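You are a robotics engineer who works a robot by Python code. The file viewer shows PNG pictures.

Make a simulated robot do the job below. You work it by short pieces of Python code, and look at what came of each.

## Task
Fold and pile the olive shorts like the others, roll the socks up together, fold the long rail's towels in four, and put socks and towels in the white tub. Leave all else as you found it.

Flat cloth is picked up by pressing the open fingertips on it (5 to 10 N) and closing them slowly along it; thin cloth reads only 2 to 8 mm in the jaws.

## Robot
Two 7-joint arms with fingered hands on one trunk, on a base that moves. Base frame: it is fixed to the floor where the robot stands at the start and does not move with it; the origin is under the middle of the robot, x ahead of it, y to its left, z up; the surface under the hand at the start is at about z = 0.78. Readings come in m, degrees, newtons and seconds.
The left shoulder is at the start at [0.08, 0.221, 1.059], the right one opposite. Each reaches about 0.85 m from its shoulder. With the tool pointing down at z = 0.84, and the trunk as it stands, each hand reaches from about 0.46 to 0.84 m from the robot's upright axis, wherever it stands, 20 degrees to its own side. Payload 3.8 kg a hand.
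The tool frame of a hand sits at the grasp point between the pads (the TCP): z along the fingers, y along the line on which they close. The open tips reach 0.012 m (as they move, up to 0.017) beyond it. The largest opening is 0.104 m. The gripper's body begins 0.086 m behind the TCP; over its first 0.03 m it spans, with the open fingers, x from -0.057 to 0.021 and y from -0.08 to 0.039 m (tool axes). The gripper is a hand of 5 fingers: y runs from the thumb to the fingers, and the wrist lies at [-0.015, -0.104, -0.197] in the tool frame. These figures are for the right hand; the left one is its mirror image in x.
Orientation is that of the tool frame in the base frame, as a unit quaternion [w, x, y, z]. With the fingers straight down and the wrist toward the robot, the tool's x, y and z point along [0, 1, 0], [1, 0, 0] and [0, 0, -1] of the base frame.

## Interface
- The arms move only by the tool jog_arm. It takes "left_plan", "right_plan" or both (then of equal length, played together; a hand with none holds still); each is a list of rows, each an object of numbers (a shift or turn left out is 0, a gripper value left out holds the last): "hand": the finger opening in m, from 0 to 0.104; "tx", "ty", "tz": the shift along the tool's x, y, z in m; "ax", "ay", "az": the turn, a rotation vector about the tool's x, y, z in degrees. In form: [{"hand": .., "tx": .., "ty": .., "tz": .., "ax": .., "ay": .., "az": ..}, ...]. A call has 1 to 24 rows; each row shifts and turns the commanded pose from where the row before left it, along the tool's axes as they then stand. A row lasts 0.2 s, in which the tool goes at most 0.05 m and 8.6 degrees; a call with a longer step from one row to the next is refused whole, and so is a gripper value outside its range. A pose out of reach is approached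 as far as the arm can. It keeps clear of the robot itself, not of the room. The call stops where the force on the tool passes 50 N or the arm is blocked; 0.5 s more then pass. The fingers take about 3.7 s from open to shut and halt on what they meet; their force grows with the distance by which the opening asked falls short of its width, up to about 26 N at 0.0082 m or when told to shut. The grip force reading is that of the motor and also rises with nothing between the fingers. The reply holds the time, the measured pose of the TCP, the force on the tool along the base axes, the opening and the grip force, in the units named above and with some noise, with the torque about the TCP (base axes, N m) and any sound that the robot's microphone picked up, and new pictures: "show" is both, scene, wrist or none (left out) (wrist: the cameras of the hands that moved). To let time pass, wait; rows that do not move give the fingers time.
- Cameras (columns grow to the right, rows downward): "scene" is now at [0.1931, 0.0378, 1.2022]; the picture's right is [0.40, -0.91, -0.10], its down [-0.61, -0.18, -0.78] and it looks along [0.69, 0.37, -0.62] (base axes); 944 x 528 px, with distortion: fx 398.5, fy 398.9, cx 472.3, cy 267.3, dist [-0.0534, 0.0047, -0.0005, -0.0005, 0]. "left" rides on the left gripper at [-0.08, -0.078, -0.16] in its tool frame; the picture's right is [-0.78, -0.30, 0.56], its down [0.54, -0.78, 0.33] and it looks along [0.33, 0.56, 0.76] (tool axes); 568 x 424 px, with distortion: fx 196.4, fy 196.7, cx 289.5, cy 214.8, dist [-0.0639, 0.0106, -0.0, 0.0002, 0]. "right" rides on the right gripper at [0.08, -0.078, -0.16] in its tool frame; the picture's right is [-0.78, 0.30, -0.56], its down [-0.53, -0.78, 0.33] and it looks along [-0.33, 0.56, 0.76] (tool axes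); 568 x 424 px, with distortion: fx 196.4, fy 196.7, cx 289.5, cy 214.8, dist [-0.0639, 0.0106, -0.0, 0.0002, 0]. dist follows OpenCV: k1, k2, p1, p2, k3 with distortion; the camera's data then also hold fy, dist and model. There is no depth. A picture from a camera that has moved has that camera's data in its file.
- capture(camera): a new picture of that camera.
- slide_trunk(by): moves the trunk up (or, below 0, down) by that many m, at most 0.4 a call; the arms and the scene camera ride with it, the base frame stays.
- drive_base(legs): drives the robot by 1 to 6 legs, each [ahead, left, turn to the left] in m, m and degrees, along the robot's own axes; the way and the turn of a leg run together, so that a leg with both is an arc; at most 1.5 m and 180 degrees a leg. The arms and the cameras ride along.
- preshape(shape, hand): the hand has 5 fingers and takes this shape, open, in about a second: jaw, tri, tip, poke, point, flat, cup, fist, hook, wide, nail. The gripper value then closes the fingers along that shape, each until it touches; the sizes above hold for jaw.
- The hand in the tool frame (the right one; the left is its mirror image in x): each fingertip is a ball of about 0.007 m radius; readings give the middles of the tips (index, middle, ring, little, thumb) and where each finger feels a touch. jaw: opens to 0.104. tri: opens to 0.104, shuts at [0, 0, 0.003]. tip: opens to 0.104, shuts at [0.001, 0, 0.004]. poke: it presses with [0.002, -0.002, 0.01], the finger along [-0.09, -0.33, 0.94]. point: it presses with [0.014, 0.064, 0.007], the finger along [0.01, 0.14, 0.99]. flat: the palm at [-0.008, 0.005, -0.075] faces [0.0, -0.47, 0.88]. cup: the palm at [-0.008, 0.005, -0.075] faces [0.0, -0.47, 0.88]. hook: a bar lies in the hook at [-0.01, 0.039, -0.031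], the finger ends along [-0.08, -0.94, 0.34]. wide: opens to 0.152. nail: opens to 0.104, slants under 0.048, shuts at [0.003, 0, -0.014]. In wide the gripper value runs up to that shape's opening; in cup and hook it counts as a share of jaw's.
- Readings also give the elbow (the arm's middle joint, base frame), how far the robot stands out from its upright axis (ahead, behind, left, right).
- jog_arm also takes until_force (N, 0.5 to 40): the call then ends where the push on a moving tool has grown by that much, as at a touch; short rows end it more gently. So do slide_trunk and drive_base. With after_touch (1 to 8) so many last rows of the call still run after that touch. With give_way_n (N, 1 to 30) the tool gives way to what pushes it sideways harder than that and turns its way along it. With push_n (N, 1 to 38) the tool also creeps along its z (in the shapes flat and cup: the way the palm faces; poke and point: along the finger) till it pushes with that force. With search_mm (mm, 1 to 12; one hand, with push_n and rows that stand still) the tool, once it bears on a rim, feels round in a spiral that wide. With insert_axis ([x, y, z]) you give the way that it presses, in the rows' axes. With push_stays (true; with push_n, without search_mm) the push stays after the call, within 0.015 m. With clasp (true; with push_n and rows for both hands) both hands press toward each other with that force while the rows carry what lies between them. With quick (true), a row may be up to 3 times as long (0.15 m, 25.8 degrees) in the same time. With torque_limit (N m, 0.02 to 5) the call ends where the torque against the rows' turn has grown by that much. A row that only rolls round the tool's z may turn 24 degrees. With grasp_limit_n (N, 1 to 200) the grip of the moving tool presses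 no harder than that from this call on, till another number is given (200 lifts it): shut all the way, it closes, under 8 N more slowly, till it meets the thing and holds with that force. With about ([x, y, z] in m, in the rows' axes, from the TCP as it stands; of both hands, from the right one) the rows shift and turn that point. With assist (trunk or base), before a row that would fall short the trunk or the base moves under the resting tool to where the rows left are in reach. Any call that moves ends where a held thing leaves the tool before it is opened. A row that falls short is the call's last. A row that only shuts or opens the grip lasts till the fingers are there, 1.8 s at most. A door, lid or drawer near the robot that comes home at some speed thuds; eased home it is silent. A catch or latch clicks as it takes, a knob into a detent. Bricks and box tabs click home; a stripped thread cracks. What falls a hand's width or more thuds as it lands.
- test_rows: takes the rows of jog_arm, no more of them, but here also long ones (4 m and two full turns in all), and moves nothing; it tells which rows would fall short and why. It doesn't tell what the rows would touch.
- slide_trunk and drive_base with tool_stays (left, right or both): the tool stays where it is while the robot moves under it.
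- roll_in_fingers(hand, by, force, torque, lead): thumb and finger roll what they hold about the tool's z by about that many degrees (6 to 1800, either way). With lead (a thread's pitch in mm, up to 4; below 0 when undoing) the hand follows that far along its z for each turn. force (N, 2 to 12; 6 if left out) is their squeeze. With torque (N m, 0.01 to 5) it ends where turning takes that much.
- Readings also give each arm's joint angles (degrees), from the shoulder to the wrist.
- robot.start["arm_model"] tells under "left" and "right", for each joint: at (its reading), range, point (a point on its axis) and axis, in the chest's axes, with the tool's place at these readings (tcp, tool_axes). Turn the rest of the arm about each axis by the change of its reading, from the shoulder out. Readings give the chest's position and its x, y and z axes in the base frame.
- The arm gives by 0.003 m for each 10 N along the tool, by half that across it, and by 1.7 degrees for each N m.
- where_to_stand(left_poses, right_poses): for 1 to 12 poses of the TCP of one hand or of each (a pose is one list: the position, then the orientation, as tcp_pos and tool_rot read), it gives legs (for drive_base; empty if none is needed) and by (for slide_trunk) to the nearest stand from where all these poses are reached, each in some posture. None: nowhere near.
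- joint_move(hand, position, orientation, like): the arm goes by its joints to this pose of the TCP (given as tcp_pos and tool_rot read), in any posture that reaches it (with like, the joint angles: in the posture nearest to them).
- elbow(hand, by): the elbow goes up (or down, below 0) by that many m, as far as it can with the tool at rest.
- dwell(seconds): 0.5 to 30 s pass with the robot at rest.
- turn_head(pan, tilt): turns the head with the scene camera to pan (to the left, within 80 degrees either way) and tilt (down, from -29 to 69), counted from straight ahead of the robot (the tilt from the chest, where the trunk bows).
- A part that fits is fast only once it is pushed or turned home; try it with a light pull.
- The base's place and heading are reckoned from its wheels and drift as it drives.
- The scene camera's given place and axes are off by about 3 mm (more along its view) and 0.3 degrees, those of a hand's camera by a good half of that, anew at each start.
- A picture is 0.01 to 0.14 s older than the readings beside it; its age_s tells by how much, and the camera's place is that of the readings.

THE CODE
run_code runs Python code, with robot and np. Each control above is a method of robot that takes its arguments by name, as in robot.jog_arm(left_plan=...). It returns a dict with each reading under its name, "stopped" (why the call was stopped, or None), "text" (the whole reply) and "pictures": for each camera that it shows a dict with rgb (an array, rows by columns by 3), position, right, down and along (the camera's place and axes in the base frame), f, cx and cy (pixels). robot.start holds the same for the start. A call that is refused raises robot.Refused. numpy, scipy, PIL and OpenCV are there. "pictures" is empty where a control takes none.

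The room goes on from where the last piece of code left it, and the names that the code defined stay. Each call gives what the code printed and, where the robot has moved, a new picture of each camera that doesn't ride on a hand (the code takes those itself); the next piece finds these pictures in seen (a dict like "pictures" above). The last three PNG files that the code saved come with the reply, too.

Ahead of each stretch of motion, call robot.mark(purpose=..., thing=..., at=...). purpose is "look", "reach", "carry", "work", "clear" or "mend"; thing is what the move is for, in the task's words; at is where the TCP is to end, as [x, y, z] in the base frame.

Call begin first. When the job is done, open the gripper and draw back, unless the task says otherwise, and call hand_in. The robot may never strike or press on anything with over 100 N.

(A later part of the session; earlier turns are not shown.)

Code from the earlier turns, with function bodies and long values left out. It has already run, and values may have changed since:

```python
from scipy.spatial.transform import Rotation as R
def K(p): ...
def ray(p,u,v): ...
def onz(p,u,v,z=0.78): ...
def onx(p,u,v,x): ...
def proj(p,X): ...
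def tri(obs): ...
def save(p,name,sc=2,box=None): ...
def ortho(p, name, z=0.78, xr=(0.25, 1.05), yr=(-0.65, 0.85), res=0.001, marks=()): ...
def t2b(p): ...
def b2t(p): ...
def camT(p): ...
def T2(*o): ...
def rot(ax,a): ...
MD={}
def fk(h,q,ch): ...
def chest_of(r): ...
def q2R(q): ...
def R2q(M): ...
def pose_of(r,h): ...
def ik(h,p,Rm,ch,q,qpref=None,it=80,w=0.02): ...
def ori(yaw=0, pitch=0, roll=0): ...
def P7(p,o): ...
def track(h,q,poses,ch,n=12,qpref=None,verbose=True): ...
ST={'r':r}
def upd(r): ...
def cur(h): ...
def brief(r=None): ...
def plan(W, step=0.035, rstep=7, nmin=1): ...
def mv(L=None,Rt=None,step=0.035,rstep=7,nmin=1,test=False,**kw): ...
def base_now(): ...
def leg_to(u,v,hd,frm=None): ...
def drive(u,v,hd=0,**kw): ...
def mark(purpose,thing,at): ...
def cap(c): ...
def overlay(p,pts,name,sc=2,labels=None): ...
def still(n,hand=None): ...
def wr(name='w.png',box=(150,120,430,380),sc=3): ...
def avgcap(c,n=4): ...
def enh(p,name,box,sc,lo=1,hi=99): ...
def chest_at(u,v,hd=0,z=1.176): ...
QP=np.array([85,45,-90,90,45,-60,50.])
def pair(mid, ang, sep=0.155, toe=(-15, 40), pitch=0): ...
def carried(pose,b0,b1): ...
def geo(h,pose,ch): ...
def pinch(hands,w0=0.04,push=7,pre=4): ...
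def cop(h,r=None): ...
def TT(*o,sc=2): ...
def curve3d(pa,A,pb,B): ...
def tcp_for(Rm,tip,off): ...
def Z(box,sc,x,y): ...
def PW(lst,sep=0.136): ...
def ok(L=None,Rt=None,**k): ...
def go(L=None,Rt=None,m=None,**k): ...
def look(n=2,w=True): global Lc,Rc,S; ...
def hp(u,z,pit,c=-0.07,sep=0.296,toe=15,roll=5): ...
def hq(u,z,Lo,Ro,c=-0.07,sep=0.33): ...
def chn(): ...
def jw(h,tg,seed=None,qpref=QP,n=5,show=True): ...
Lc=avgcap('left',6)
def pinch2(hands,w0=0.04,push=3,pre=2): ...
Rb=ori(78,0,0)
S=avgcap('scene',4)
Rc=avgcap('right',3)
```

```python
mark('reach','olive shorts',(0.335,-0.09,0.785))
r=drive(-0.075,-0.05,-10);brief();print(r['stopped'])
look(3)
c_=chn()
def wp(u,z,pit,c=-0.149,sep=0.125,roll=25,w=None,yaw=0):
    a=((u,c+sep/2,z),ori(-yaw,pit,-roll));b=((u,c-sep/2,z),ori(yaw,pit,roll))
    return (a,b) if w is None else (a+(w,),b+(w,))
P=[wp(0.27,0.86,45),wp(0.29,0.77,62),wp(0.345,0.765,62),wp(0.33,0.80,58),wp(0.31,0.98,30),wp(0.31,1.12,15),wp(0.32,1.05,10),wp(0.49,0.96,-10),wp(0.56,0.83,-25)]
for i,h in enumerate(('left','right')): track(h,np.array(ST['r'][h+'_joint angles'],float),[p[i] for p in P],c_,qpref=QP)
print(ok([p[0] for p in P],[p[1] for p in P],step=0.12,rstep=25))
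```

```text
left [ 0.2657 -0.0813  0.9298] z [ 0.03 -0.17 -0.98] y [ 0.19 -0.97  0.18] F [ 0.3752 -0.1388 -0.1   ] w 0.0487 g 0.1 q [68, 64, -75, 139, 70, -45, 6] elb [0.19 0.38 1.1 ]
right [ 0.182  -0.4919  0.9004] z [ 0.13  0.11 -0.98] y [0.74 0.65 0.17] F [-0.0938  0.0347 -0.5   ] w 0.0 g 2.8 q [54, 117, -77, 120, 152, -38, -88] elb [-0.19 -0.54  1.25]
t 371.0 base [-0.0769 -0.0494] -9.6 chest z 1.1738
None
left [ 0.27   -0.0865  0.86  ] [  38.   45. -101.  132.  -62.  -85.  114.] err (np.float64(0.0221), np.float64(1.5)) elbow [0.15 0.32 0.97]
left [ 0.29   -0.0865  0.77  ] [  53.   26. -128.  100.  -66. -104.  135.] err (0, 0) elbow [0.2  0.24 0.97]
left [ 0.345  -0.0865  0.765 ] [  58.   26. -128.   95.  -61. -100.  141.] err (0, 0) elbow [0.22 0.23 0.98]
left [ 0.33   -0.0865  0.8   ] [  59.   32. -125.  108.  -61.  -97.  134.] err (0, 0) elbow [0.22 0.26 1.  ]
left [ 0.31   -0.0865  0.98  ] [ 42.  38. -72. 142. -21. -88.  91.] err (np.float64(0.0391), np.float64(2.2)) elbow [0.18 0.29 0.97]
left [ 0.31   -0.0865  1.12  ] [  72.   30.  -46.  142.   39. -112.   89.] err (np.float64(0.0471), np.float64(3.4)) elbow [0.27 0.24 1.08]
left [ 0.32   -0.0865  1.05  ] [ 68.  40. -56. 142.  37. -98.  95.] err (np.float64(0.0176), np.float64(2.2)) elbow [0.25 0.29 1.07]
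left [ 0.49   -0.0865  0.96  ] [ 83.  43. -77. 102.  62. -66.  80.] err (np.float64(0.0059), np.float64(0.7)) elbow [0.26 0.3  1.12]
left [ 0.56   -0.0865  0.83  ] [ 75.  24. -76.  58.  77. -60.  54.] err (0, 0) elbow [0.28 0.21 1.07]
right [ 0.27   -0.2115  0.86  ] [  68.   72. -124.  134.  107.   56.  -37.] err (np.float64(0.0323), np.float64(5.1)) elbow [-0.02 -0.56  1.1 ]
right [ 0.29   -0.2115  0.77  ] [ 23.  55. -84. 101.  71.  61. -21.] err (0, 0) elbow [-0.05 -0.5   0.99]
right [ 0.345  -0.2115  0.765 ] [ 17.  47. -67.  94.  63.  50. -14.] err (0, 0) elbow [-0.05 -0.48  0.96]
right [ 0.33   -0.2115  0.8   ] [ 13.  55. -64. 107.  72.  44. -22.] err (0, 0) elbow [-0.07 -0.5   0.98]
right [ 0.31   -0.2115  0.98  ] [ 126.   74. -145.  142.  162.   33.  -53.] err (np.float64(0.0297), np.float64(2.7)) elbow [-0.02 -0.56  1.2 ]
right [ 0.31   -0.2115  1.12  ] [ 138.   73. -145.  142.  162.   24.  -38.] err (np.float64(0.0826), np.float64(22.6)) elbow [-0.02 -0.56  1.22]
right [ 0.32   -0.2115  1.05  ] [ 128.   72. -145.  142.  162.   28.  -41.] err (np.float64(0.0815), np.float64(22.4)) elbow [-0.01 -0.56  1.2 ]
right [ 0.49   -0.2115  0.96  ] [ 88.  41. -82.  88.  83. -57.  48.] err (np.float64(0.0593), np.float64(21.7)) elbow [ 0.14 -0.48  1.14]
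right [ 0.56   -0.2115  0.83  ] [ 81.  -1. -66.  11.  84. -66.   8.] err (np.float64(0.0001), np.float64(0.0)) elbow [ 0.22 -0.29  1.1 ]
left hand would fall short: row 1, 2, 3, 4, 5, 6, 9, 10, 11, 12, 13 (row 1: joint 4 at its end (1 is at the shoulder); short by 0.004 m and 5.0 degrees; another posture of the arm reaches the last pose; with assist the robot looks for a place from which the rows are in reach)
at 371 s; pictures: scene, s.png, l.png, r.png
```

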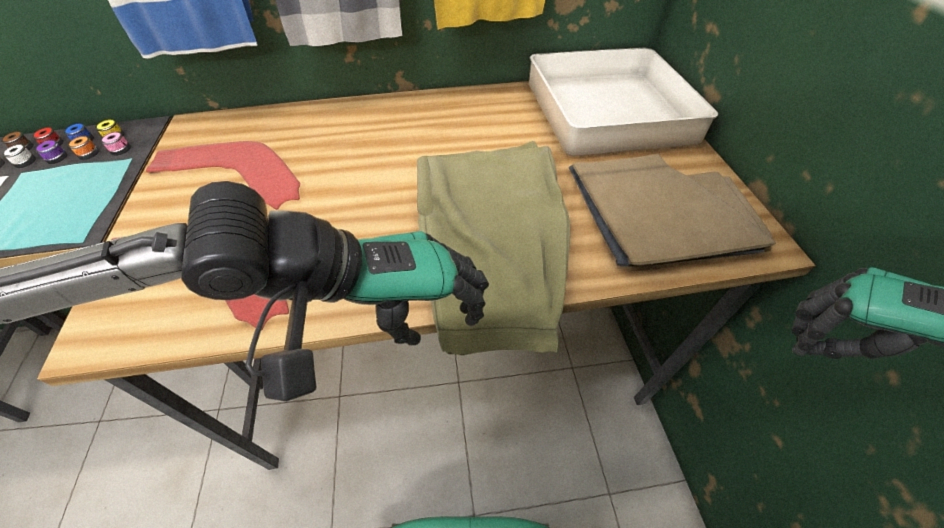

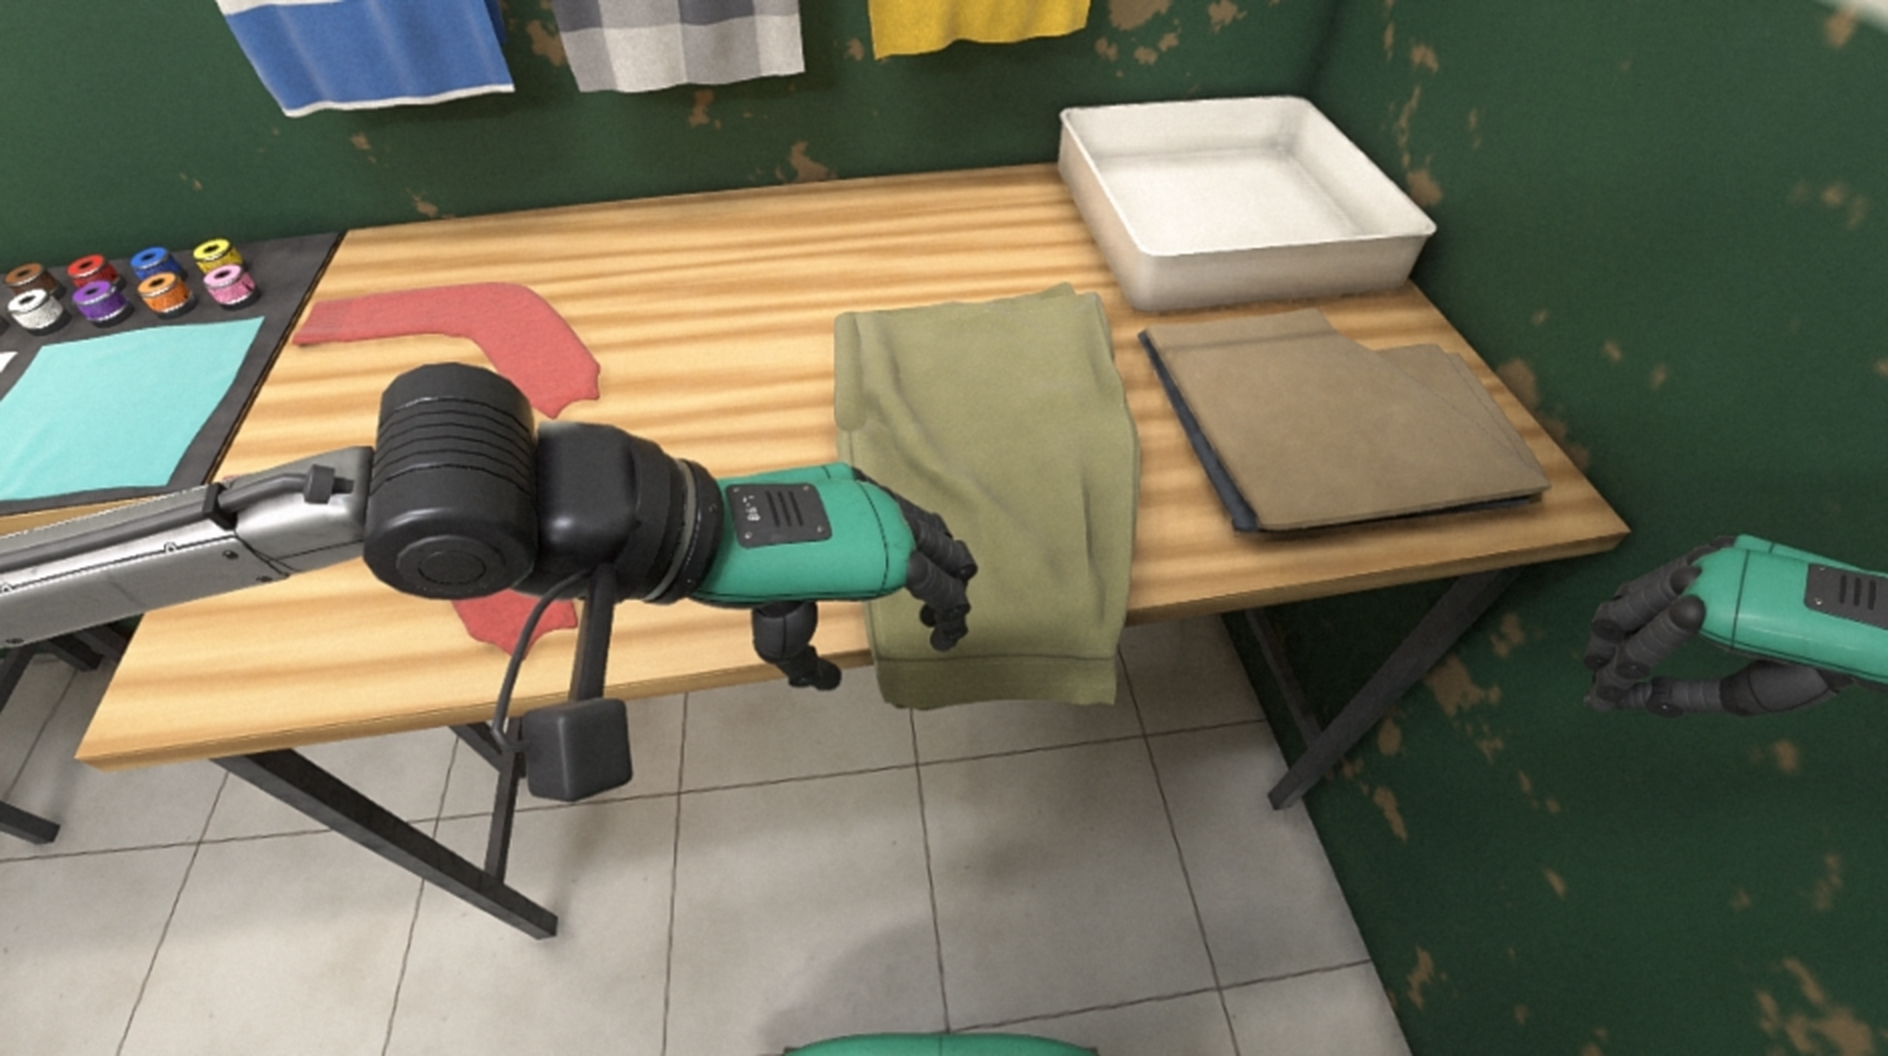

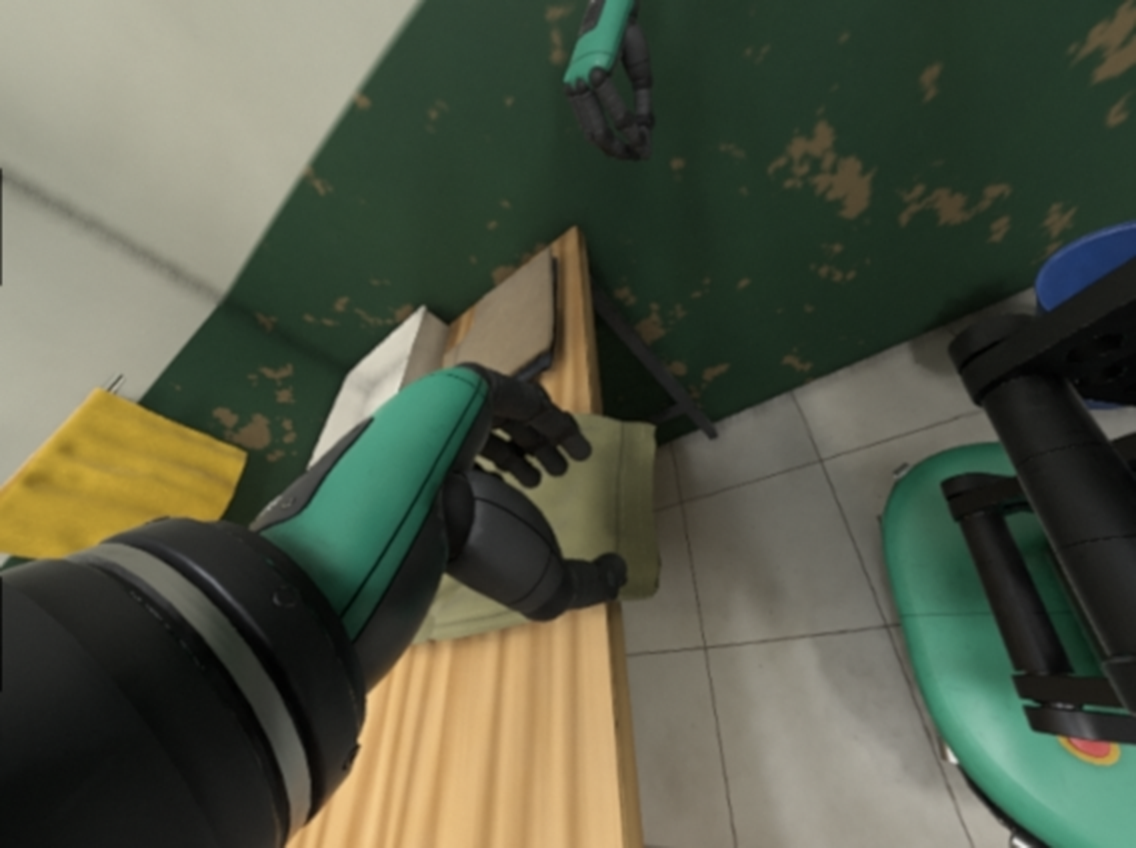

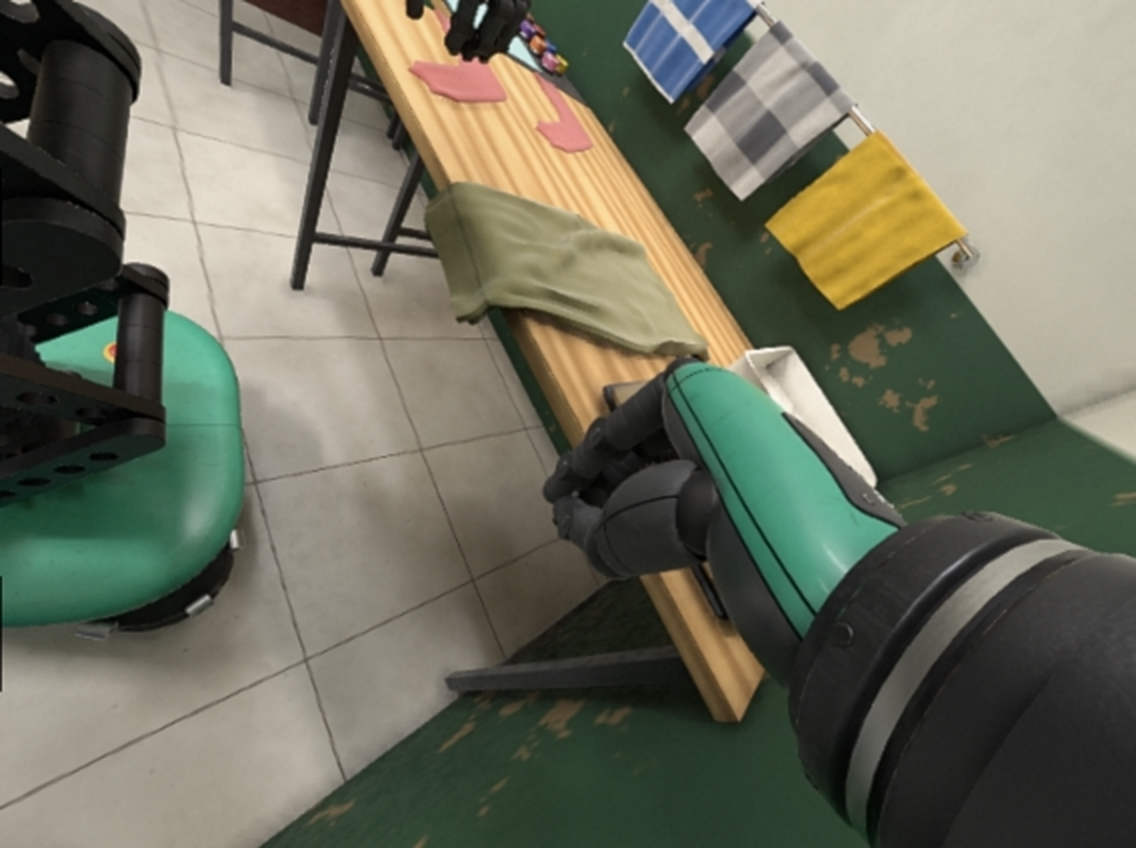

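```python
import inspect, time
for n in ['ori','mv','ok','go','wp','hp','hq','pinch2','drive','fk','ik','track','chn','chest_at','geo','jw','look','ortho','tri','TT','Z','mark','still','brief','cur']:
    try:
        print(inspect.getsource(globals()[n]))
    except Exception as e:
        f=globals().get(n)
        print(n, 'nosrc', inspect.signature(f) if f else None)
look(3)
print(brief())
```

```text
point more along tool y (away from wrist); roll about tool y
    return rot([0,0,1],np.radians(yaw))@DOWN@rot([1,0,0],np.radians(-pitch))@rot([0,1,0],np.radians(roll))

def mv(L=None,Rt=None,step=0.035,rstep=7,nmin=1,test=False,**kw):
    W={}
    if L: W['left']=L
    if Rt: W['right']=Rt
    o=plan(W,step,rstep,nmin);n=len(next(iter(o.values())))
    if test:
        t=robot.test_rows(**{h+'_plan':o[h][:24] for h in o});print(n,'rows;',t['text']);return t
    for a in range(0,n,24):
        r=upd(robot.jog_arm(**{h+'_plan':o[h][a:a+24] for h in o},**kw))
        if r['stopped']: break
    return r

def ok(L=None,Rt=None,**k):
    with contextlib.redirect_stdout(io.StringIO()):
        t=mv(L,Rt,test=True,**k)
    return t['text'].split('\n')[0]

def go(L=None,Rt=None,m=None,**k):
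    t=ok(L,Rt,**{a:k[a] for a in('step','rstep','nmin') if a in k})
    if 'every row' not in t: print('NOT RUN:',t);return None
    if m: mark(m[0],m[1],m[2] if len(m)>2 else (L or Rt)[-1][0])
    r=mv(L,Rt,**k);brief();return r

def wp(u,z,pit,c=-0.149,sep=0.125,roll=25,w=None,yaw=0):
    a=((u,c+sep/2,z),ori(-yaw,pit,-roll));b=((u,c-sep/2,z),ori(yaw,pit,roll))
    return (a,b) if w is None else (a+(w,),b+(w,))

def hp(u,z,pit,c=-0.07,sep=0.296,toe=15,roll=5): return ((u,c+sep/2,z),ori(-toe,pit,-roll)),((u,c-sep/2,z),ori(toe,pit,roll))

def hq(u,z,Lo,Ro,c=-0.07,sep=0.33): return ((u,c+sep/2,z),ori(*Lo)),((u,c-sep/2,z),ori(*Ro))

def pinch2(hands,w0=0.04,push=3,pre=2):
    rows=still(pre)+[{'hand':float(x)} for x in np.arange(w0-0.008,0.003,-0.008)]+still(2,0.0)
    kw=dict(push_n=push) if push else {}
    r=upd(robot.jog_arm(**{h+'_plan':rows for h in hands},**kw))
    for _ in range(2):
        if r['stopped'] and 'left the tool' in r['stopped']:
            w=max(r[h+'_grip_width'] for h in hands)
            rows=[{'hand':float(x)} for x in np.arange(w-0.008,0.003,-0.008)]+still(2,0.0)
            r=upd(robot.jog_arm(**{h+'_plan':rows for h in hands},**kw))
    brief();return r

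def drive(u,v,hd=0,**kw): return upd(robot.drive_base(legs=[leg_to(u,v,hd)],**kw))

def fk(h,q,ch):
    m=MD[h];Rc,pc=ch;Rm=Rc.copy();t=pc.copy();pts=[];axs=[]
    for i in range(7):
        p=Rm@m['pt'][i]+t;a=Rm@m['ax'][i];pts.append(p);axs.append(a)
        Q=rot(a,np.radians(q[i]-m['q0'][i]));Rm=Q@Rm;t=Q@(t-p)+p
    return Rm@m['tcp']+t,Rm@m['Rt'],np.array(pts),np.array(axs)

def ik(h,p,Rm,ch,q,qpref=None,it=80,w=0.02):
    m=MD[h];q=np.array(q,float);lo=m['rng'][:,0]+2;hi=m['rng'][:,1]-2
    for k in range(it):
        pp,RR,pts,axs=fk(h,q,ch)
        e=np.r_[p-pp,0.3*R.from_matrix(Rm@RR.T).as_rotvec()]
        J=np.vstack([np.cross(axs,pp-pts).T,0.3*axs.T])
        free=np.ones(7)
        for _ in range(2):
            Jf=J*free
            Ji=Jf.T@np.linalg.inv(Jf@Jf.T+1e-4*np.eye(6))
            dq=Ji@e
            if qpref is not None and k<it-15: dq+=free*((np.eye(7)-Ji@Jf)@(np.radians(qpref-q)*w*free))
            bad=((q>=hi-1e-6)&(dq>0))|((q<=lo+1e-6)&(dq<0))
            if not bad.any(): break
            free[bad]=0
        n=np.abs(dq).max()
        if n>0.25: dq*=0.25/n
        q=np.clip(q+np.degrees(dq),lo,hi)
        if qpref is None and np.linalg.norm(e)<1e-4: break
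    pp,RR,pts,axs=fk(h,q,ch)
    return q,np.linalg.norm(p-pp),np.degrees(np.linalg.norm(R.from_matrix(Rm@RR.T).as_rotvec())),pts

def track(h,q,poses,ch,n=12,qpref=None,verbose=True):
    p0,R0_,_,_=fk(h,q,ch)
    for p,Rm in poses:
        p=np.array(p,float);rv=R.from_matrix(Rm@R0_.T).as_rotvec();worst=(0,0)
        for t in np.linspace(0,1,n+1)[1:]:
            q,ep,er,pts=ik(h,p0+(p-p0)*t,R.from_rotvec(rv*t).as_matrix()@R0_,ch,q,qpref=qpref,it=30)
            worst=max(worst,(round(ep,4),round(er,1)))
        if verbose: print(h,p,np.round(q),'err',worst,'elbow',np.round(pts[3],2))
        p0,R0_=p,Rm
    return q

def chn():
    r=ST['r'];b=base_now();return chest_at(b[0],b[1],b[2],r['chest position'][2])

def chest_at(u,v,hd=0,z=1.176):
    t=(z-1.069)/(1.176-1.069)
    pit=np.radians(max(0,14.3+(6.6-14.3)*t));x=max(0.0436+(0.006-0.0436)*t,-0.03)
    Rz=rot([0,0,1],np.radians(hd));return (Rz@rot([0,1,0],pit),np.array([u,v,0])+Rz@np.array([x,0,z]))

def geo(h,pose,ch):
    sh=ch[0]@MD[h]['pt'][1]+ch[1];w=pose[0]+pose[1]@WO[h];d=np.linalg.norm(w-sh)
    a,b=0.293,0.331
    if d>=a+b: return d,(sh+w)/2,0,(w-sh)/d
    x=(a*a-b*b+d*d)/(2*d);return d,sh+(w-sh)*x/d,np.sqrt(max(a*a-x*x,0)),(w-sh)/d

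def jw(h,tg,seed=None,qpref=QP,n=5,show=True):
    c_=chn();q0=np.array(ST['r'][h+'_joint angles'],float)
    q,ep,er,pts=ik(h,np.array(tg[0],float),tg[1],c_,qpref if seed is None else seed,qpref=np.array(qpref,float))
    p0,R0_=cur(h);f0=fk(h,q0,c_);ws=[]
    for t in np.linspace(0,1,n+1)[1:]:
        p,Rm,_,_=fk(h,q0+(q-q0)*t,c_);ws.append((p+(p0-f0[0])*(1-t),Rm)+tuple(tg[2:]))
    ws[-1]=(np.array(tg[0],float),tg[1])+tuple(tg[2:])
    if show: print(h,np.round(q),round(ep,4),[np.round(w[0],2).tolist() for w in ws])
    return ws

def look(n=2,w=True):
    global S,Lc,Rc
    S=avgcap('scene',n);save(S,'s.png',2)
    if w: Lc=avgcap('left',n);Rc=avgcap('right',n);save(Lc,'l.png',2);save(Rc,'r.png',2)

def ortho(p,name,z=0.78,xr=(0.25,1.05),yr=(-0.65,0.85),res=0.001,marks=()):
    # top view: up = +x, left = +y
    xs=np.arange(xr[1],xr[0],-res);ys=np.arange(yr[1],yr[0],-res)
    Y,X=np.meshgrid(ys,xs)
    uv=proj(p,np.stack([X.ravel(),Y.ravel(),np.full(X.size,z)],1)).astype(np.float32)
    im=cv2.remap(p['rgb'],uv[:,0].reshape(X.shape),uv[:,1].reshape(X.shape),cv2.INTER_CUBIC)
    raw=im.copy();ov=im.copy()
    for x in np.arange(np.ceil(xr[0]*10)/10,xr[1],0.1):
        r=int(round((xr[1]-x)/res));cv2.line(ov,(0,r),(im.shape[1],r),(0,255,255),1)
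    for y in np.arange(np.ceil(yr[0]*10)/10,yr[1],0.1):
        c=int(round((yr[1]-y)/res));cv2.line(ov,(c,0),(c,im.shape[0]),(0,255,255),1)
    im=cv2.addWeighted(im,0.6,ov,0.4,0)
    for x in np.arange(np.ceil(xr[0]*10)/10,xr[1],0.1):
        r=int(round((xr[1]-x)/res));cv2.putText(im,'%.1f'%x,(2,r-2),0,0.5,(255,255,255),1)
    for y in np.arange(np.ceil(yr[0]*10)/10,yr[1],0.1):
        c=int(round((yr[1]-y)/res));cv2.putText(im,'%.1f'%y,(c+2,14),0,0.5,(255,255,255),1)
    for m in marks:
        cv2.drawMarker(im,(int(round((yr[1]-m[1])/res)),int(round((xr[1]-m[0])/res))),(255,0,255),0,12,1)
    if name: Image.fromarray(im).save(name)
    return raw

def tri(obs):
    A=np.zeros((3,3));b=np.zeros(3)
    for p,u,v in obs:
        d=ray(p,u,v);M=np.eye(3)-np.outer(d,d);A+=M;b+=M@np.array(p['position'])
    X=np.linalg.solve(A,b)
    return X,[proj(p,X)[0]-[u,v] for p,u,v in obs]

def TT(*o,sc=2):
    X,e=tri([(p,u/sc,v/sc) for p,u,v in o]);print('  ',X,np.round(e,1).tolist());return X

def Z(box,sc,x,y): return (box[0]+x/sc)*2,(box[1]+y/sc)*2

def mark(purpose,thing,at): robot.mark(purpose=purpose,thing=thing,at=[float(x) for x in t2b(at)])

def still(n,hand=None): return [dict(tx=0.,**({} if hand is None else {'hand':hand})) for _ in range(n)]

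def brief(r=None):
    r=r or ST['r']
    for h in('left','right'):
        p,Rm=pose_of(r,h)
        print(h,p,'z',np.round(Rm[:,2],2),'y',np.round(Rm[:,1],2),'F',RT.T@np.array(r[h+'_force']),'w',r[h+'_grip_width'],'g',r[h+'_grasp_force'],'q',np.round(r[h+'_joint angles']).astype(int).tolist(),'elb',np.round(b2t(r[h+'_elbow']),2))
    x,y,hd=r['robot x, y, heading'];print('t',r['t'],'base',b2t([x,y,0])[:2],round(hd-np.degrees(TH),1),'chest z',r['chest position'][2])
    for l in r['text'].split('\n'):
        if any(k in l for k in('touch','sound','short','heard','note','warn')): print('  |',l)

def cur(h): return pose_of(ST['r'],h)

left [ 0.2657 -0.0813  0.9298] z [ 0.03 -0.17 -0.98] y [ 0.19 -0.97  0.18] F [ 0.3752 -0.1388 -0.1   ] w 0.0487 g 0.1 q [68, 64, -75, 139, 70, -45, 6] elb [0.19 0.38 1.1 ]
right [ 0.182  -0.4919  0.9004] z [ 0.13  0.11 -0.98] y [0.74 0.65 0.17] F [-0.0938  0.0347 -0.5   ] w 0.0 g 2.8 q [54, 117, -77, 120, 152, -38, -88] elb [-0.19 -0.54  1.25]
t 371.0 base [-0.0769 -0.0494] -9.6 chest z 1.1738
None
at 371 s; pictures: s.png, l.png, r.png
```

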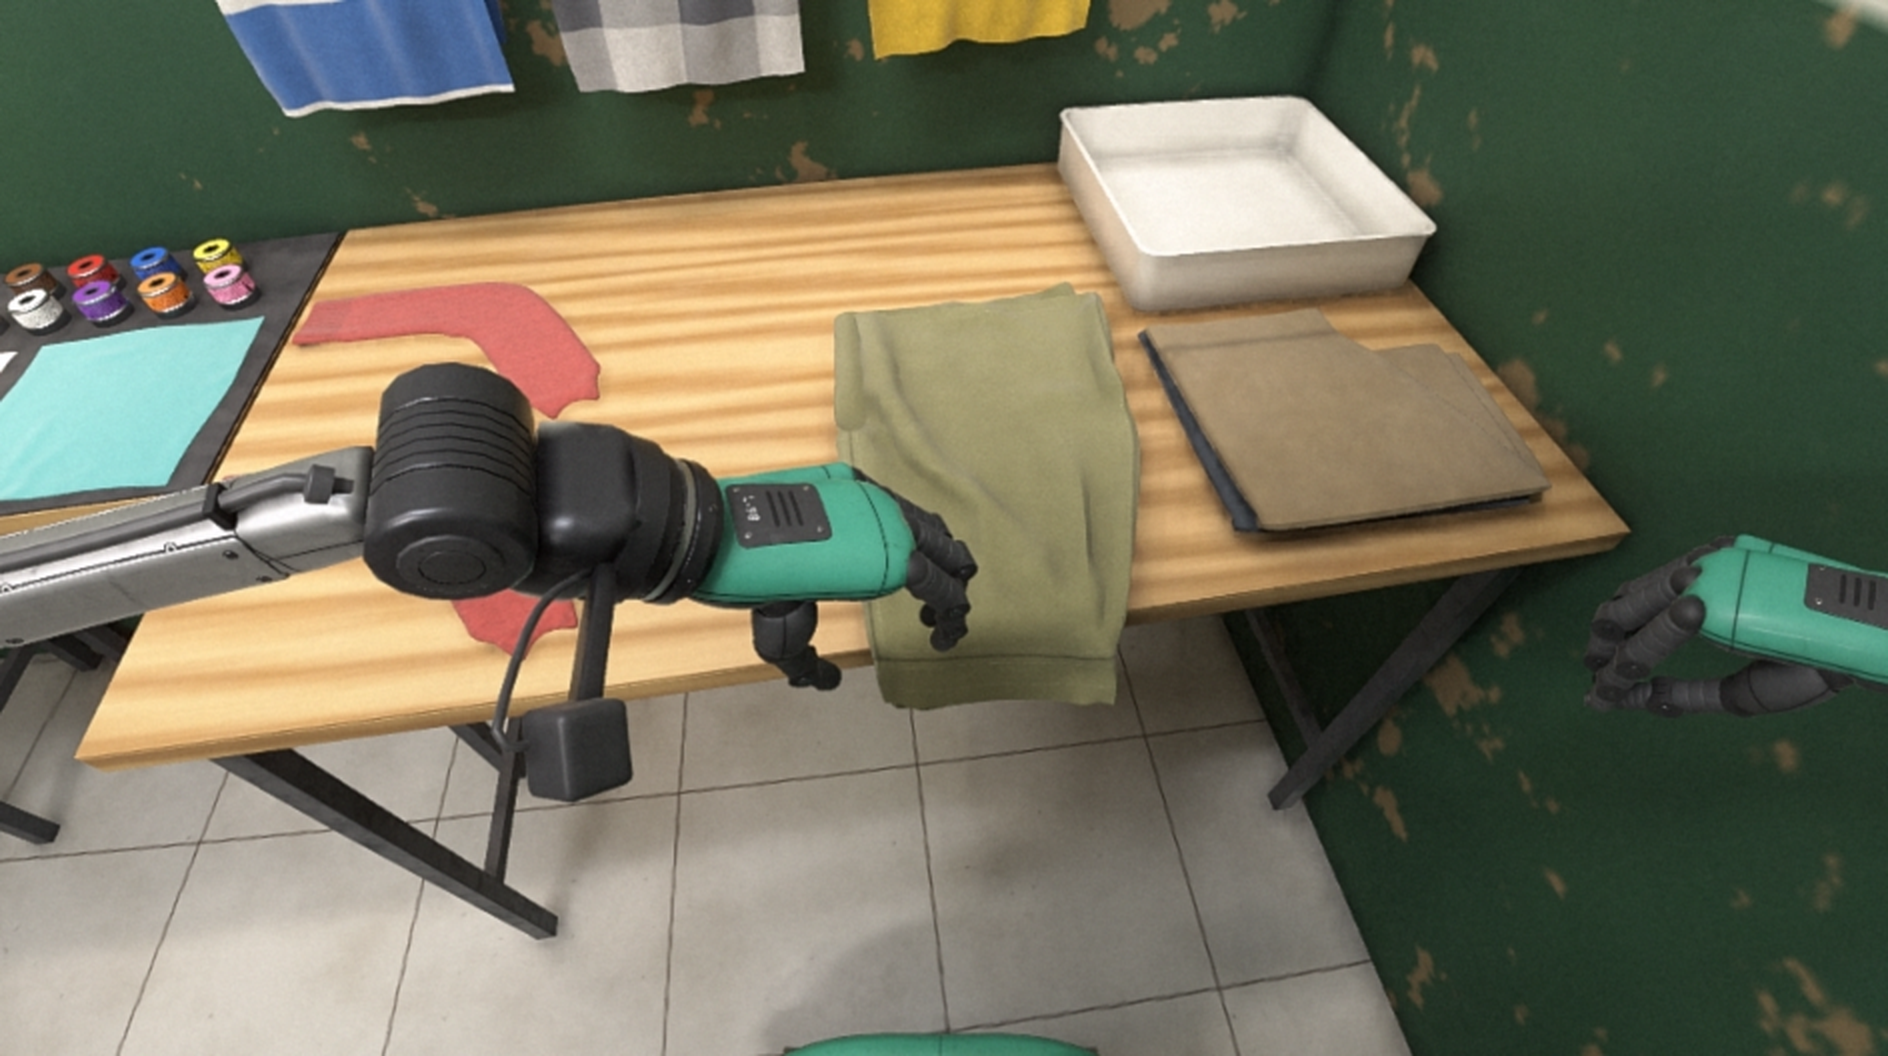

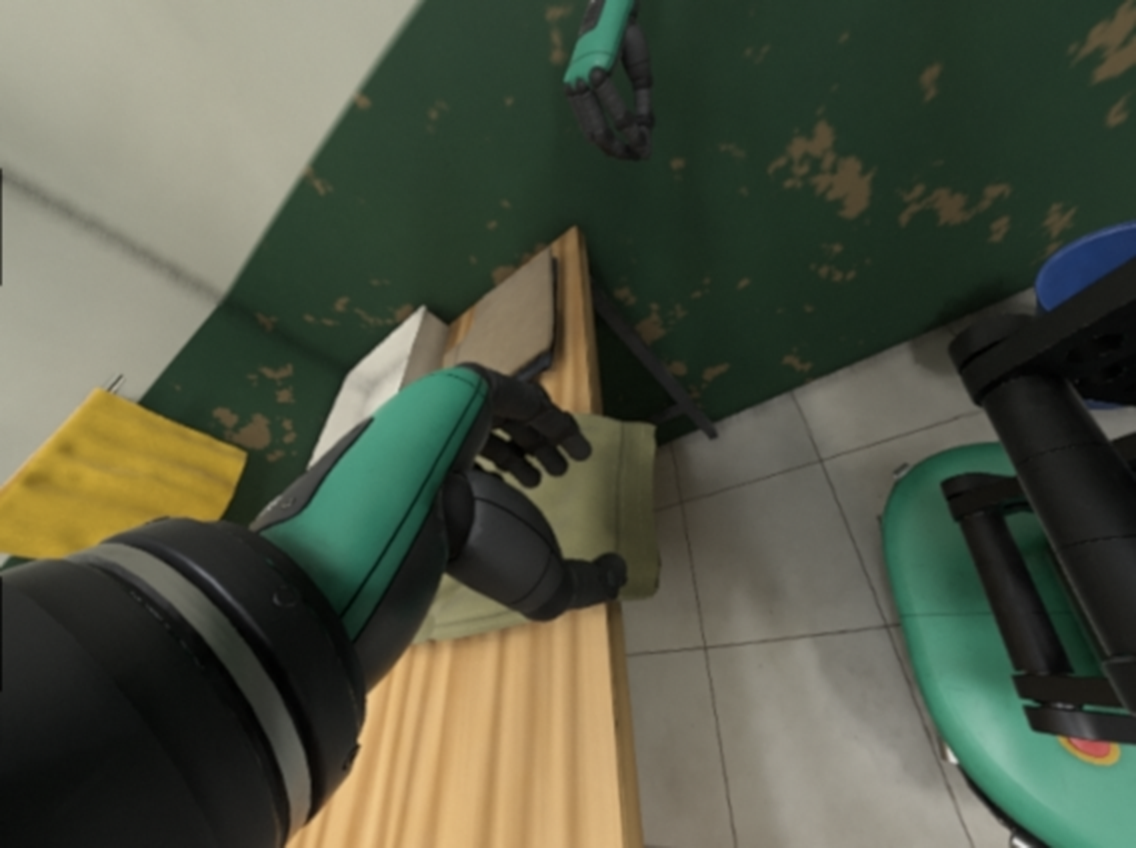

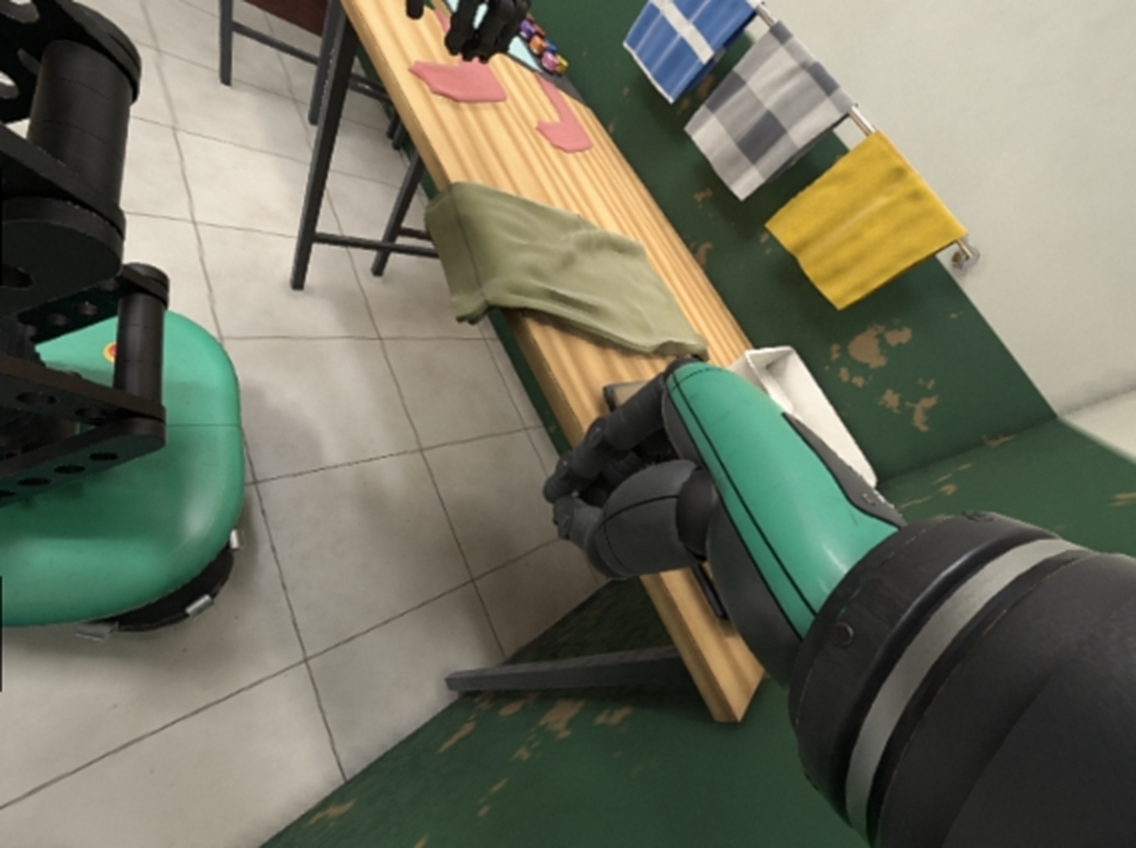

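```python
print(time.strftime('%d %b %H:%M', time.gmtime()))
print(MD['left']['rng'].T, MD['right']['rng'].T)
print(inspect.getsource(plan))
print('waist corners')
TT((S,880,700),(Lc,658,596),(Rc,426,212))
TT((S,1115,700),(Lc,655,424),(Rc,462,320))
TT((S,876,659),(Lc,618,598),(Rc,452,184))
TT((S,1115,657),(Lc,622,421),(Rc,490,305))
ortho(S,'o.png',0.783,(0.25,1.05),(-0.75,0.2),0.001)
enh(Rc,'e.png',(190,70,370,200),8,0,200)
for (x,y) in [(836,316),(1068,284),(1100,294),(1138,440),(838,428)]: print(onz(S,x/2,y/2,0.782))
```

```text
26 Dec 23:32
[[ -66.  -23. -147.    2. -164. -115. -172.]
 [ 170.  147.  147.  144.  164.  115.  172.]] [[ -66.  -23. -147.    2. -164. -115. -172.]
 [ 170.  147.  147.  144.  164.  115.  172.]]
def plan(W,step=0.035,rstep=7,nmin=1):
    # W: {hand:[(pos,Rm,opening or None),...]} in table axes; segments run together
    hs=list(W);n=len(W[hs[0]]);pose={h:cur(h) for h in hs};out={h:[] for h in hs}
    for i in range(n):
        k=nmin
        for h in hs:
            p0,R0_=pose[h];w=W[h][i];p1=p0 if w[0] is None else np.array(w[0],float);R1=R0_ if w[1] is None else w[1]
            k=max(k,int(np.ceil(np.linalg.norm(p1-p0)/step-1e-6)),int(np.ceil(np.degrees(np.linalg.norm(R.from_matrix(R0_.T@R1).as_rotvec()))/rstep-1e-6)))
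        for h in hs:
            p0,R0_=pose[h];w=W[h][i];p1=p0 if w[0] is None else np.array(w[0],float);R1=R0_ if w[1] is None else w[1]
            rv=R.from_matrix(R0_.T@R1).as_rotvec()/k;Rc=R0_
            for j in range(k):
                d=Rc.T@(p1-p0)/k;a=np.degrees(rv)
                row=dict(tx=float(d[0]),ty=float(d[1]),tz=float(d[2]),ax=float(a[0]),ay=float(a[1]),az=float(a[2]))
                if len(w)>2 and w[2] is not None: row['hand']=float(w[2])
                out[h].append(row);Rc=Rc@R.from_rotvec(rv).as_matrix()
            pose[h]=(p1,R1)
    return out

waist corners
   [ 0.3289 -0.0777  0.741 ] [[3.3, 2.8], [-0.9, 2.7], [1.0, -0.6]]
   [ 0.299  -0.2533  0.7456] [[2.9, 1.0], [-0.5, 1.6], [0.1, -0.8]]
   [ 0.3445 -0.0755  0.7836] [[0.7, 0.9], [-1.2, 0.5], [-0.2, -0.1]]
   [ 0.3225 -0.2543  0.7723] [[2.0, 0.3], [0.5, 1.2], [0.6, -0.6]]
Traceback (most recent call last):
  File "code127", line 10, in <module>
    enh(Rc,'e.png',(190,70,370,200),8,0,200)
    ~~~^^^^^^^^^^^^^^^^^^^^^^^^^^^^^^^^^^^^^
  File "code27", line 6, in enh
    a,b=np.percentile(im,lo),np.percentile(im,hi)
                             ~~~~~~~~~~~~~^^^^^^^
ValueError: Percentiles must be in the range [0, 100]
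at 371 s; pictures: o.png
```

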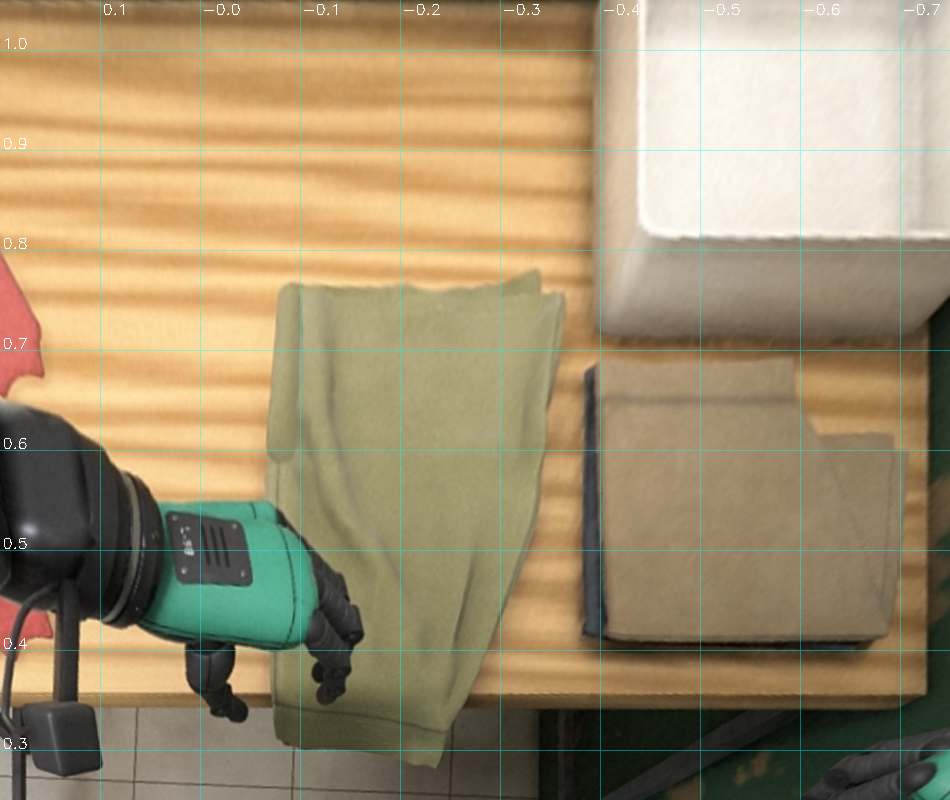

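```python
def evalpath(h,poses,ch,q=None,n=4,qpref=QP):
    qpref=np.array(qpref,float);out=[]
    if q is None: q,ep,er,pts=ik(h,np.array(poses[0][0],float),poses[0][1],ch,qpref,qpref=qpref)
    p0,R0_=fk(h,q,ch)[:2];worst=0;mg=999;q6=-999;ev=9
    for w in poses:
        p=np.array(w[0],float);Rm=w[1];rv=R.from_matrix(Rm@R0_.T).as_rotvec()
        for t in np.linspace(0,1,n+1)[1:]:
            q,ep,er,pts=ik(h,p0+(p-p0)*t,R.from_rotvec(rv*t).as_matrix()@R0_,ch,q,qpref=qpref,it=22)
            worst=max(worst,ep+er*0.003);rg=MD[h]['rng'];mg=min(mg,np.min(np.minimum(q-rg[:,0],rg[:,1]-q)));q6=max(q6,q[5]);ev=min(ev,pts[3][1])
        out.append(np.round(q).astype(int).tolist());p0,R0_=p,Rm
    return round(worst,4),round(mg),round(q6),round(ev,2),out
c=-0.165
t0=time.time()
for (bu,bv,hd,cz) in [(-0.2,-0.04,-10,1.174),(-0.26,-0.04,-10,1.174),(-0.2,-0.04,-10,1.25),(-0.26,-0.04,-10,1.1),(-0.32,-0.04,-10,1.1)]:
  for pit,roll in [(60,25),(45,25),(45,35)]:
    path=[wp(0.33,0.765,pit,c,roll=roll),wp(0.32,0.9,pit-20,c,roll=roll),wp(0.31,1.12,10,c,roll=roll)]
    ch=chest_at(bu,bv,hd,cz)
    print((bu,bv,hd,cz,pit,roll))
    for i,h in enumerate(('left','right')): print('   ',h,evalpath(h,[p[i] for p in path],ch))
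print(time.time()-t0)
```

```text
(-0.2, -0.04, -10, 1.174, 60, 25)
    left (np.float64(0.0), 15, -71, np.float64(0.23), [[60, 24, -119, 82, -57, -83, 147], [73, 43, -104, 120, -26, -72, 123], [97, 44, -72, 121, 54, -80, 93]])
    right (np.float64(0.0063), 2, -27, np.float64(-0.54), [[56, 40, -106, 78, -90, -58, 170], [76, 61, -103, 115, -45, -31, 139], [128, 59, -108, 114, 87, -43, 58]])
(-0.2, -0.04, -10, 1.174, 45, 25)
    left (np.float64(0.0), 17, -65, np.float64(0.27), [[57, 32, -105, 93, -49, -68, 138], [69, 45, -90, 121, -4, -66, 111], [94, 43, -68, 121, 52, -82, 92]])
    right (np.float64(0.0), 24, 8, np.float64(-0.52), [[12, 30, -33, 88, 14, 8, 32], [30, 50, -40, 115, 30, -33, 49], [76, 53, -48, 114, 70, -68, 52]])
(-0.2, -0.04, -10, 1.174, 45, 35)
    left (np.float64(0.0), 15, -54, np.float64(0.28), [[58, 35, -108, 91, -58, -62, 153], [70, 50, -94, 121, -11, -54, 123], [95, 50, -73, 125, 52, -68, 98]])
    right (np.float64(0.0), 27, 22, np.float64(-0.53), [[26, 40, -54, 81, 33, 22, 33], [36, 56, -49, 110, 46, -18, 46], [77, 59, -53, 113, 80, -55, 51]])
(-0.26, -0.04, -10, 1.174, 60, 25)
    left (np.float64(0.0), 19, -62, np.float64(0.21), [[63, 21, -118, 71, -55, -76, 153], [76, 41, -103, 110, -23, -63, 125], [101, 42, -78, 109, 56, -71, 87]])
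    right (np.float64(0.0), 35, 35, np.float64(-0.48), [[29, 25, -48, 62, 29, 35, 19], [23, 33, -29, 102, 34, -19, 22], [73, 39, -41, 100, 64, -73, 43]])
(-0.26, -0.04, -10, 1.174, 45, 25)
    left (np.float64(0.0), 29, -56, np.float64(0.25), [[59, 30, -103, 83, -48, -60, 142], [72, 43, -89, 110, 0, -57, 109], [96, 41, -72, 109, 54, -74, 85]])
    right (np.float64(0.0), 38, 11, np.float64(-0.5), [[26, 28, -42, 75, 22, 11, 30], [43, 45, -49, 102, 36, -30, 46], [83, 45, -55, 100, 71, -65, 46]])
(-0.26, -0.04, -10, 1.174, 45, 35)
    left (np.float64(0.0), 13, -45, np.float64(0.26), [[61, 31, -107, 80, -58, -55, 159], [73, 47, -93, 110, -7, -45, 123], [98, 48, -78, 113, 55, -60, 92]])
    right (np.float64(0.0), 41, 25, np.float64(-0.52), [[41, 34, -65, 66, 37, 25, 38], [58, 52, -69, 97, 52, -12, 48], [90, 52, -68, 99, 86, -50, 45]])
(-0.2, -0.04, -10, 1.25, 60, 25)
    left (np.float64(0.0), 7, -64, np.float64(0.16), [[50, 8, -129, 50, -50, -81, 165], [70, 34, -116, 103, -31, -70, 138], [92, 45, -87, 119, 45, -68, 99]])
    right (np.float64(0.07), 2, -23, np.float64(-0.52), [[41, 33, -97, 60, -95, -56, 170], [56, 52, -95, 98, -64, -28, 152], [123, 54, -124, 111, 79, -28, 63]])
(-0.2, -0.04, -10, 1.25, 45, 25)
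    left (np.float64(0.0), 17, -58, np.float64(0.21), [[52, 19, -116, 68, -49, -67, 155], [65, 39, -101, 107, -13, -58, 124], [86, 44, -81, 119, 43, -70, 96]])
    right (np.float64(0.0), 32, 25, np.float64(-0.5), [[20, 26, -50, 61, 29, 25, 24], [20, 40, -39, 100, 34, -24, 35], [60, 51, -49, 111, 63, -60, 48]])
(-0.2, -0.04, -10, 1.25, 45, 35)
    left (np.float64(0.0), 2, -49, np.float64(0.22), [[51, 21, -117, 64, -60, -63, 170], [65, 42, -103, 105, -23, -49, 138], [87, 51, -85, 121, 41, -57, 104]])
    right (np.float64(0.0), 35, 39, np.float64(-0.52), [[33, 27, -70, 50, 36, 39, 38], [37, 50, -63, 94, 49, -6, 41], [71, 59, -65, 109, 78, -43, 48]])
(-0.26, -0.04, -10, 1.1, 60, 25)
    left (np.float64(0.0), 19, -66, np.float64(0.27), [[68, 34, -107, 94, -57, -74, 138], [80, 46, -90, 122, -14, -66, 111], [107, 39, -65, 108, 61, -83, 83]])
    right (np.float64(0.0), 4, -24, np.float64(-0.54), [[80, 42, -119, 87, -77, -58, 168], [97, 60, -106, 115, -24, -28, 128], [141, 49, -109, 100, 103, -46, 49]])
(-0.26, -0.04, -10, 1.1, 45, 25)
    left (np.float64(0.0), 22, -60, np.float64(0.28), [[62, 39, -92, 103, -43, -61, 126], [77, 46, -78, 121, 10, -65, 99], [104, 38, -62, 108, 59, -85, 81]])
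    right (np.float64(0.0), 30, -3, np.float64(-0.52), [[24, 33, -34, 96, 6, -3, 46], [58, 53, -53, 113, 39, -37, 55], [98, 45, -54, 100, 77, -72, 48]])
(-0.26, -0.04, -10, 1.1, 45, 35)
    left (np.float64(0.0), 21, -49, np.float64(0.31), [[60, 42, -90, 101, -53, -51, 140], [76, 51, -79, 121, 6, -52, 108], [104, 45, -64, 112, 62, -73, 87]])
    right (np.float64(0.0), 33, 10, np.float64(-0.53), [[36, 42, -50, 89, 32, 10, 38], [63, 57, -59, 109, 53, -24, 51], [98, 50, -57, 99, 86, -62, 48]])
(-0.32, -0.04, -10, 1.1, 60, 25)
    left (np.float64(0.0), 28, -58, np.float64(0.25), [[72, 30, -107, 83, -55, -67, 144], [83, 44, -91, 111, -11, -58, 112], [110, 36, -71, 96, 63, -75, 76]])
    right (np.float64(0.0), 40, 21, np.float64(-0.48), [[36, 25, -41, 73, 25, 21, 22], [44, 36, -36, 101, 32, -26, 35], [96, 33, -49, 84, 71, -74, 40]])
(-0.32, -0.04, -10, 1.1, 45, 25)
    left (np.float64(0.0), 34, -51, np.float64(0.26), [[63, 36, -87, 92, -42, -51, 127], [80, 43, -78, 109, 14, -57, 95], [106, 35, -65, 96, 60, -78, 74]])
    right (np.float64(0.0), 45, 0, np.float64(-0.5), [[38, 29, -41, 81, 15, 0, 40], [69, 45, -60, 98, 45, -34, 50], [102, 37, -60, 84, 78, -68, 41]])
(-0.32, -0.04, -10, 1.1, 45, 35)
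    left (np.float64(0.0), 29, -40, np.float64(0.29), [[60, 38, -84, 89, -55, -41, 143], [79, 47, -79, 109, 11, -44, 104], [106, 41, -68, 99, 63, -67, 79]])
    right (np.float64(0.0), 48, 15, np.float64(-0.51), [[52, 37, -63, 74, 37, 15, 41], [83, 50, -81, 94, 63, -15, 49], [107, 43, -71, 84, 93, -56, 41]])
1.6246261596679688
at 371 s; pictures: none, as the robot has not moved
```

```python
enh(Rc,'e.png',(190,70,370,200),8,1,99)
mark('look','floor behind the robot',cur('left')[0])
r=upd(robot.turn_head(pan=80,tilt=50));B1=avgcap('scene',2);save(B1,'b1.png',2)
for (u,v) in [(-0.62,0.3),(-0.62,0.0),(-0.45,0.3),(-0.8,0.5)]: print((u,v),proj(B1,np.array([[u,v,0.]]))*2)
```

```text
(-0.62, 0.3) [[ 579.367  1095.6391]]
(-0.62, 0.0) [[ 600.467 1360.027]]
(-0.45, 0.3) [[ 692.0193 1051.7312]]
(-0.8, 0.5) [[460.0889 996.5463]]
at 373 s; pictures: scene, e.png, b1.png
```

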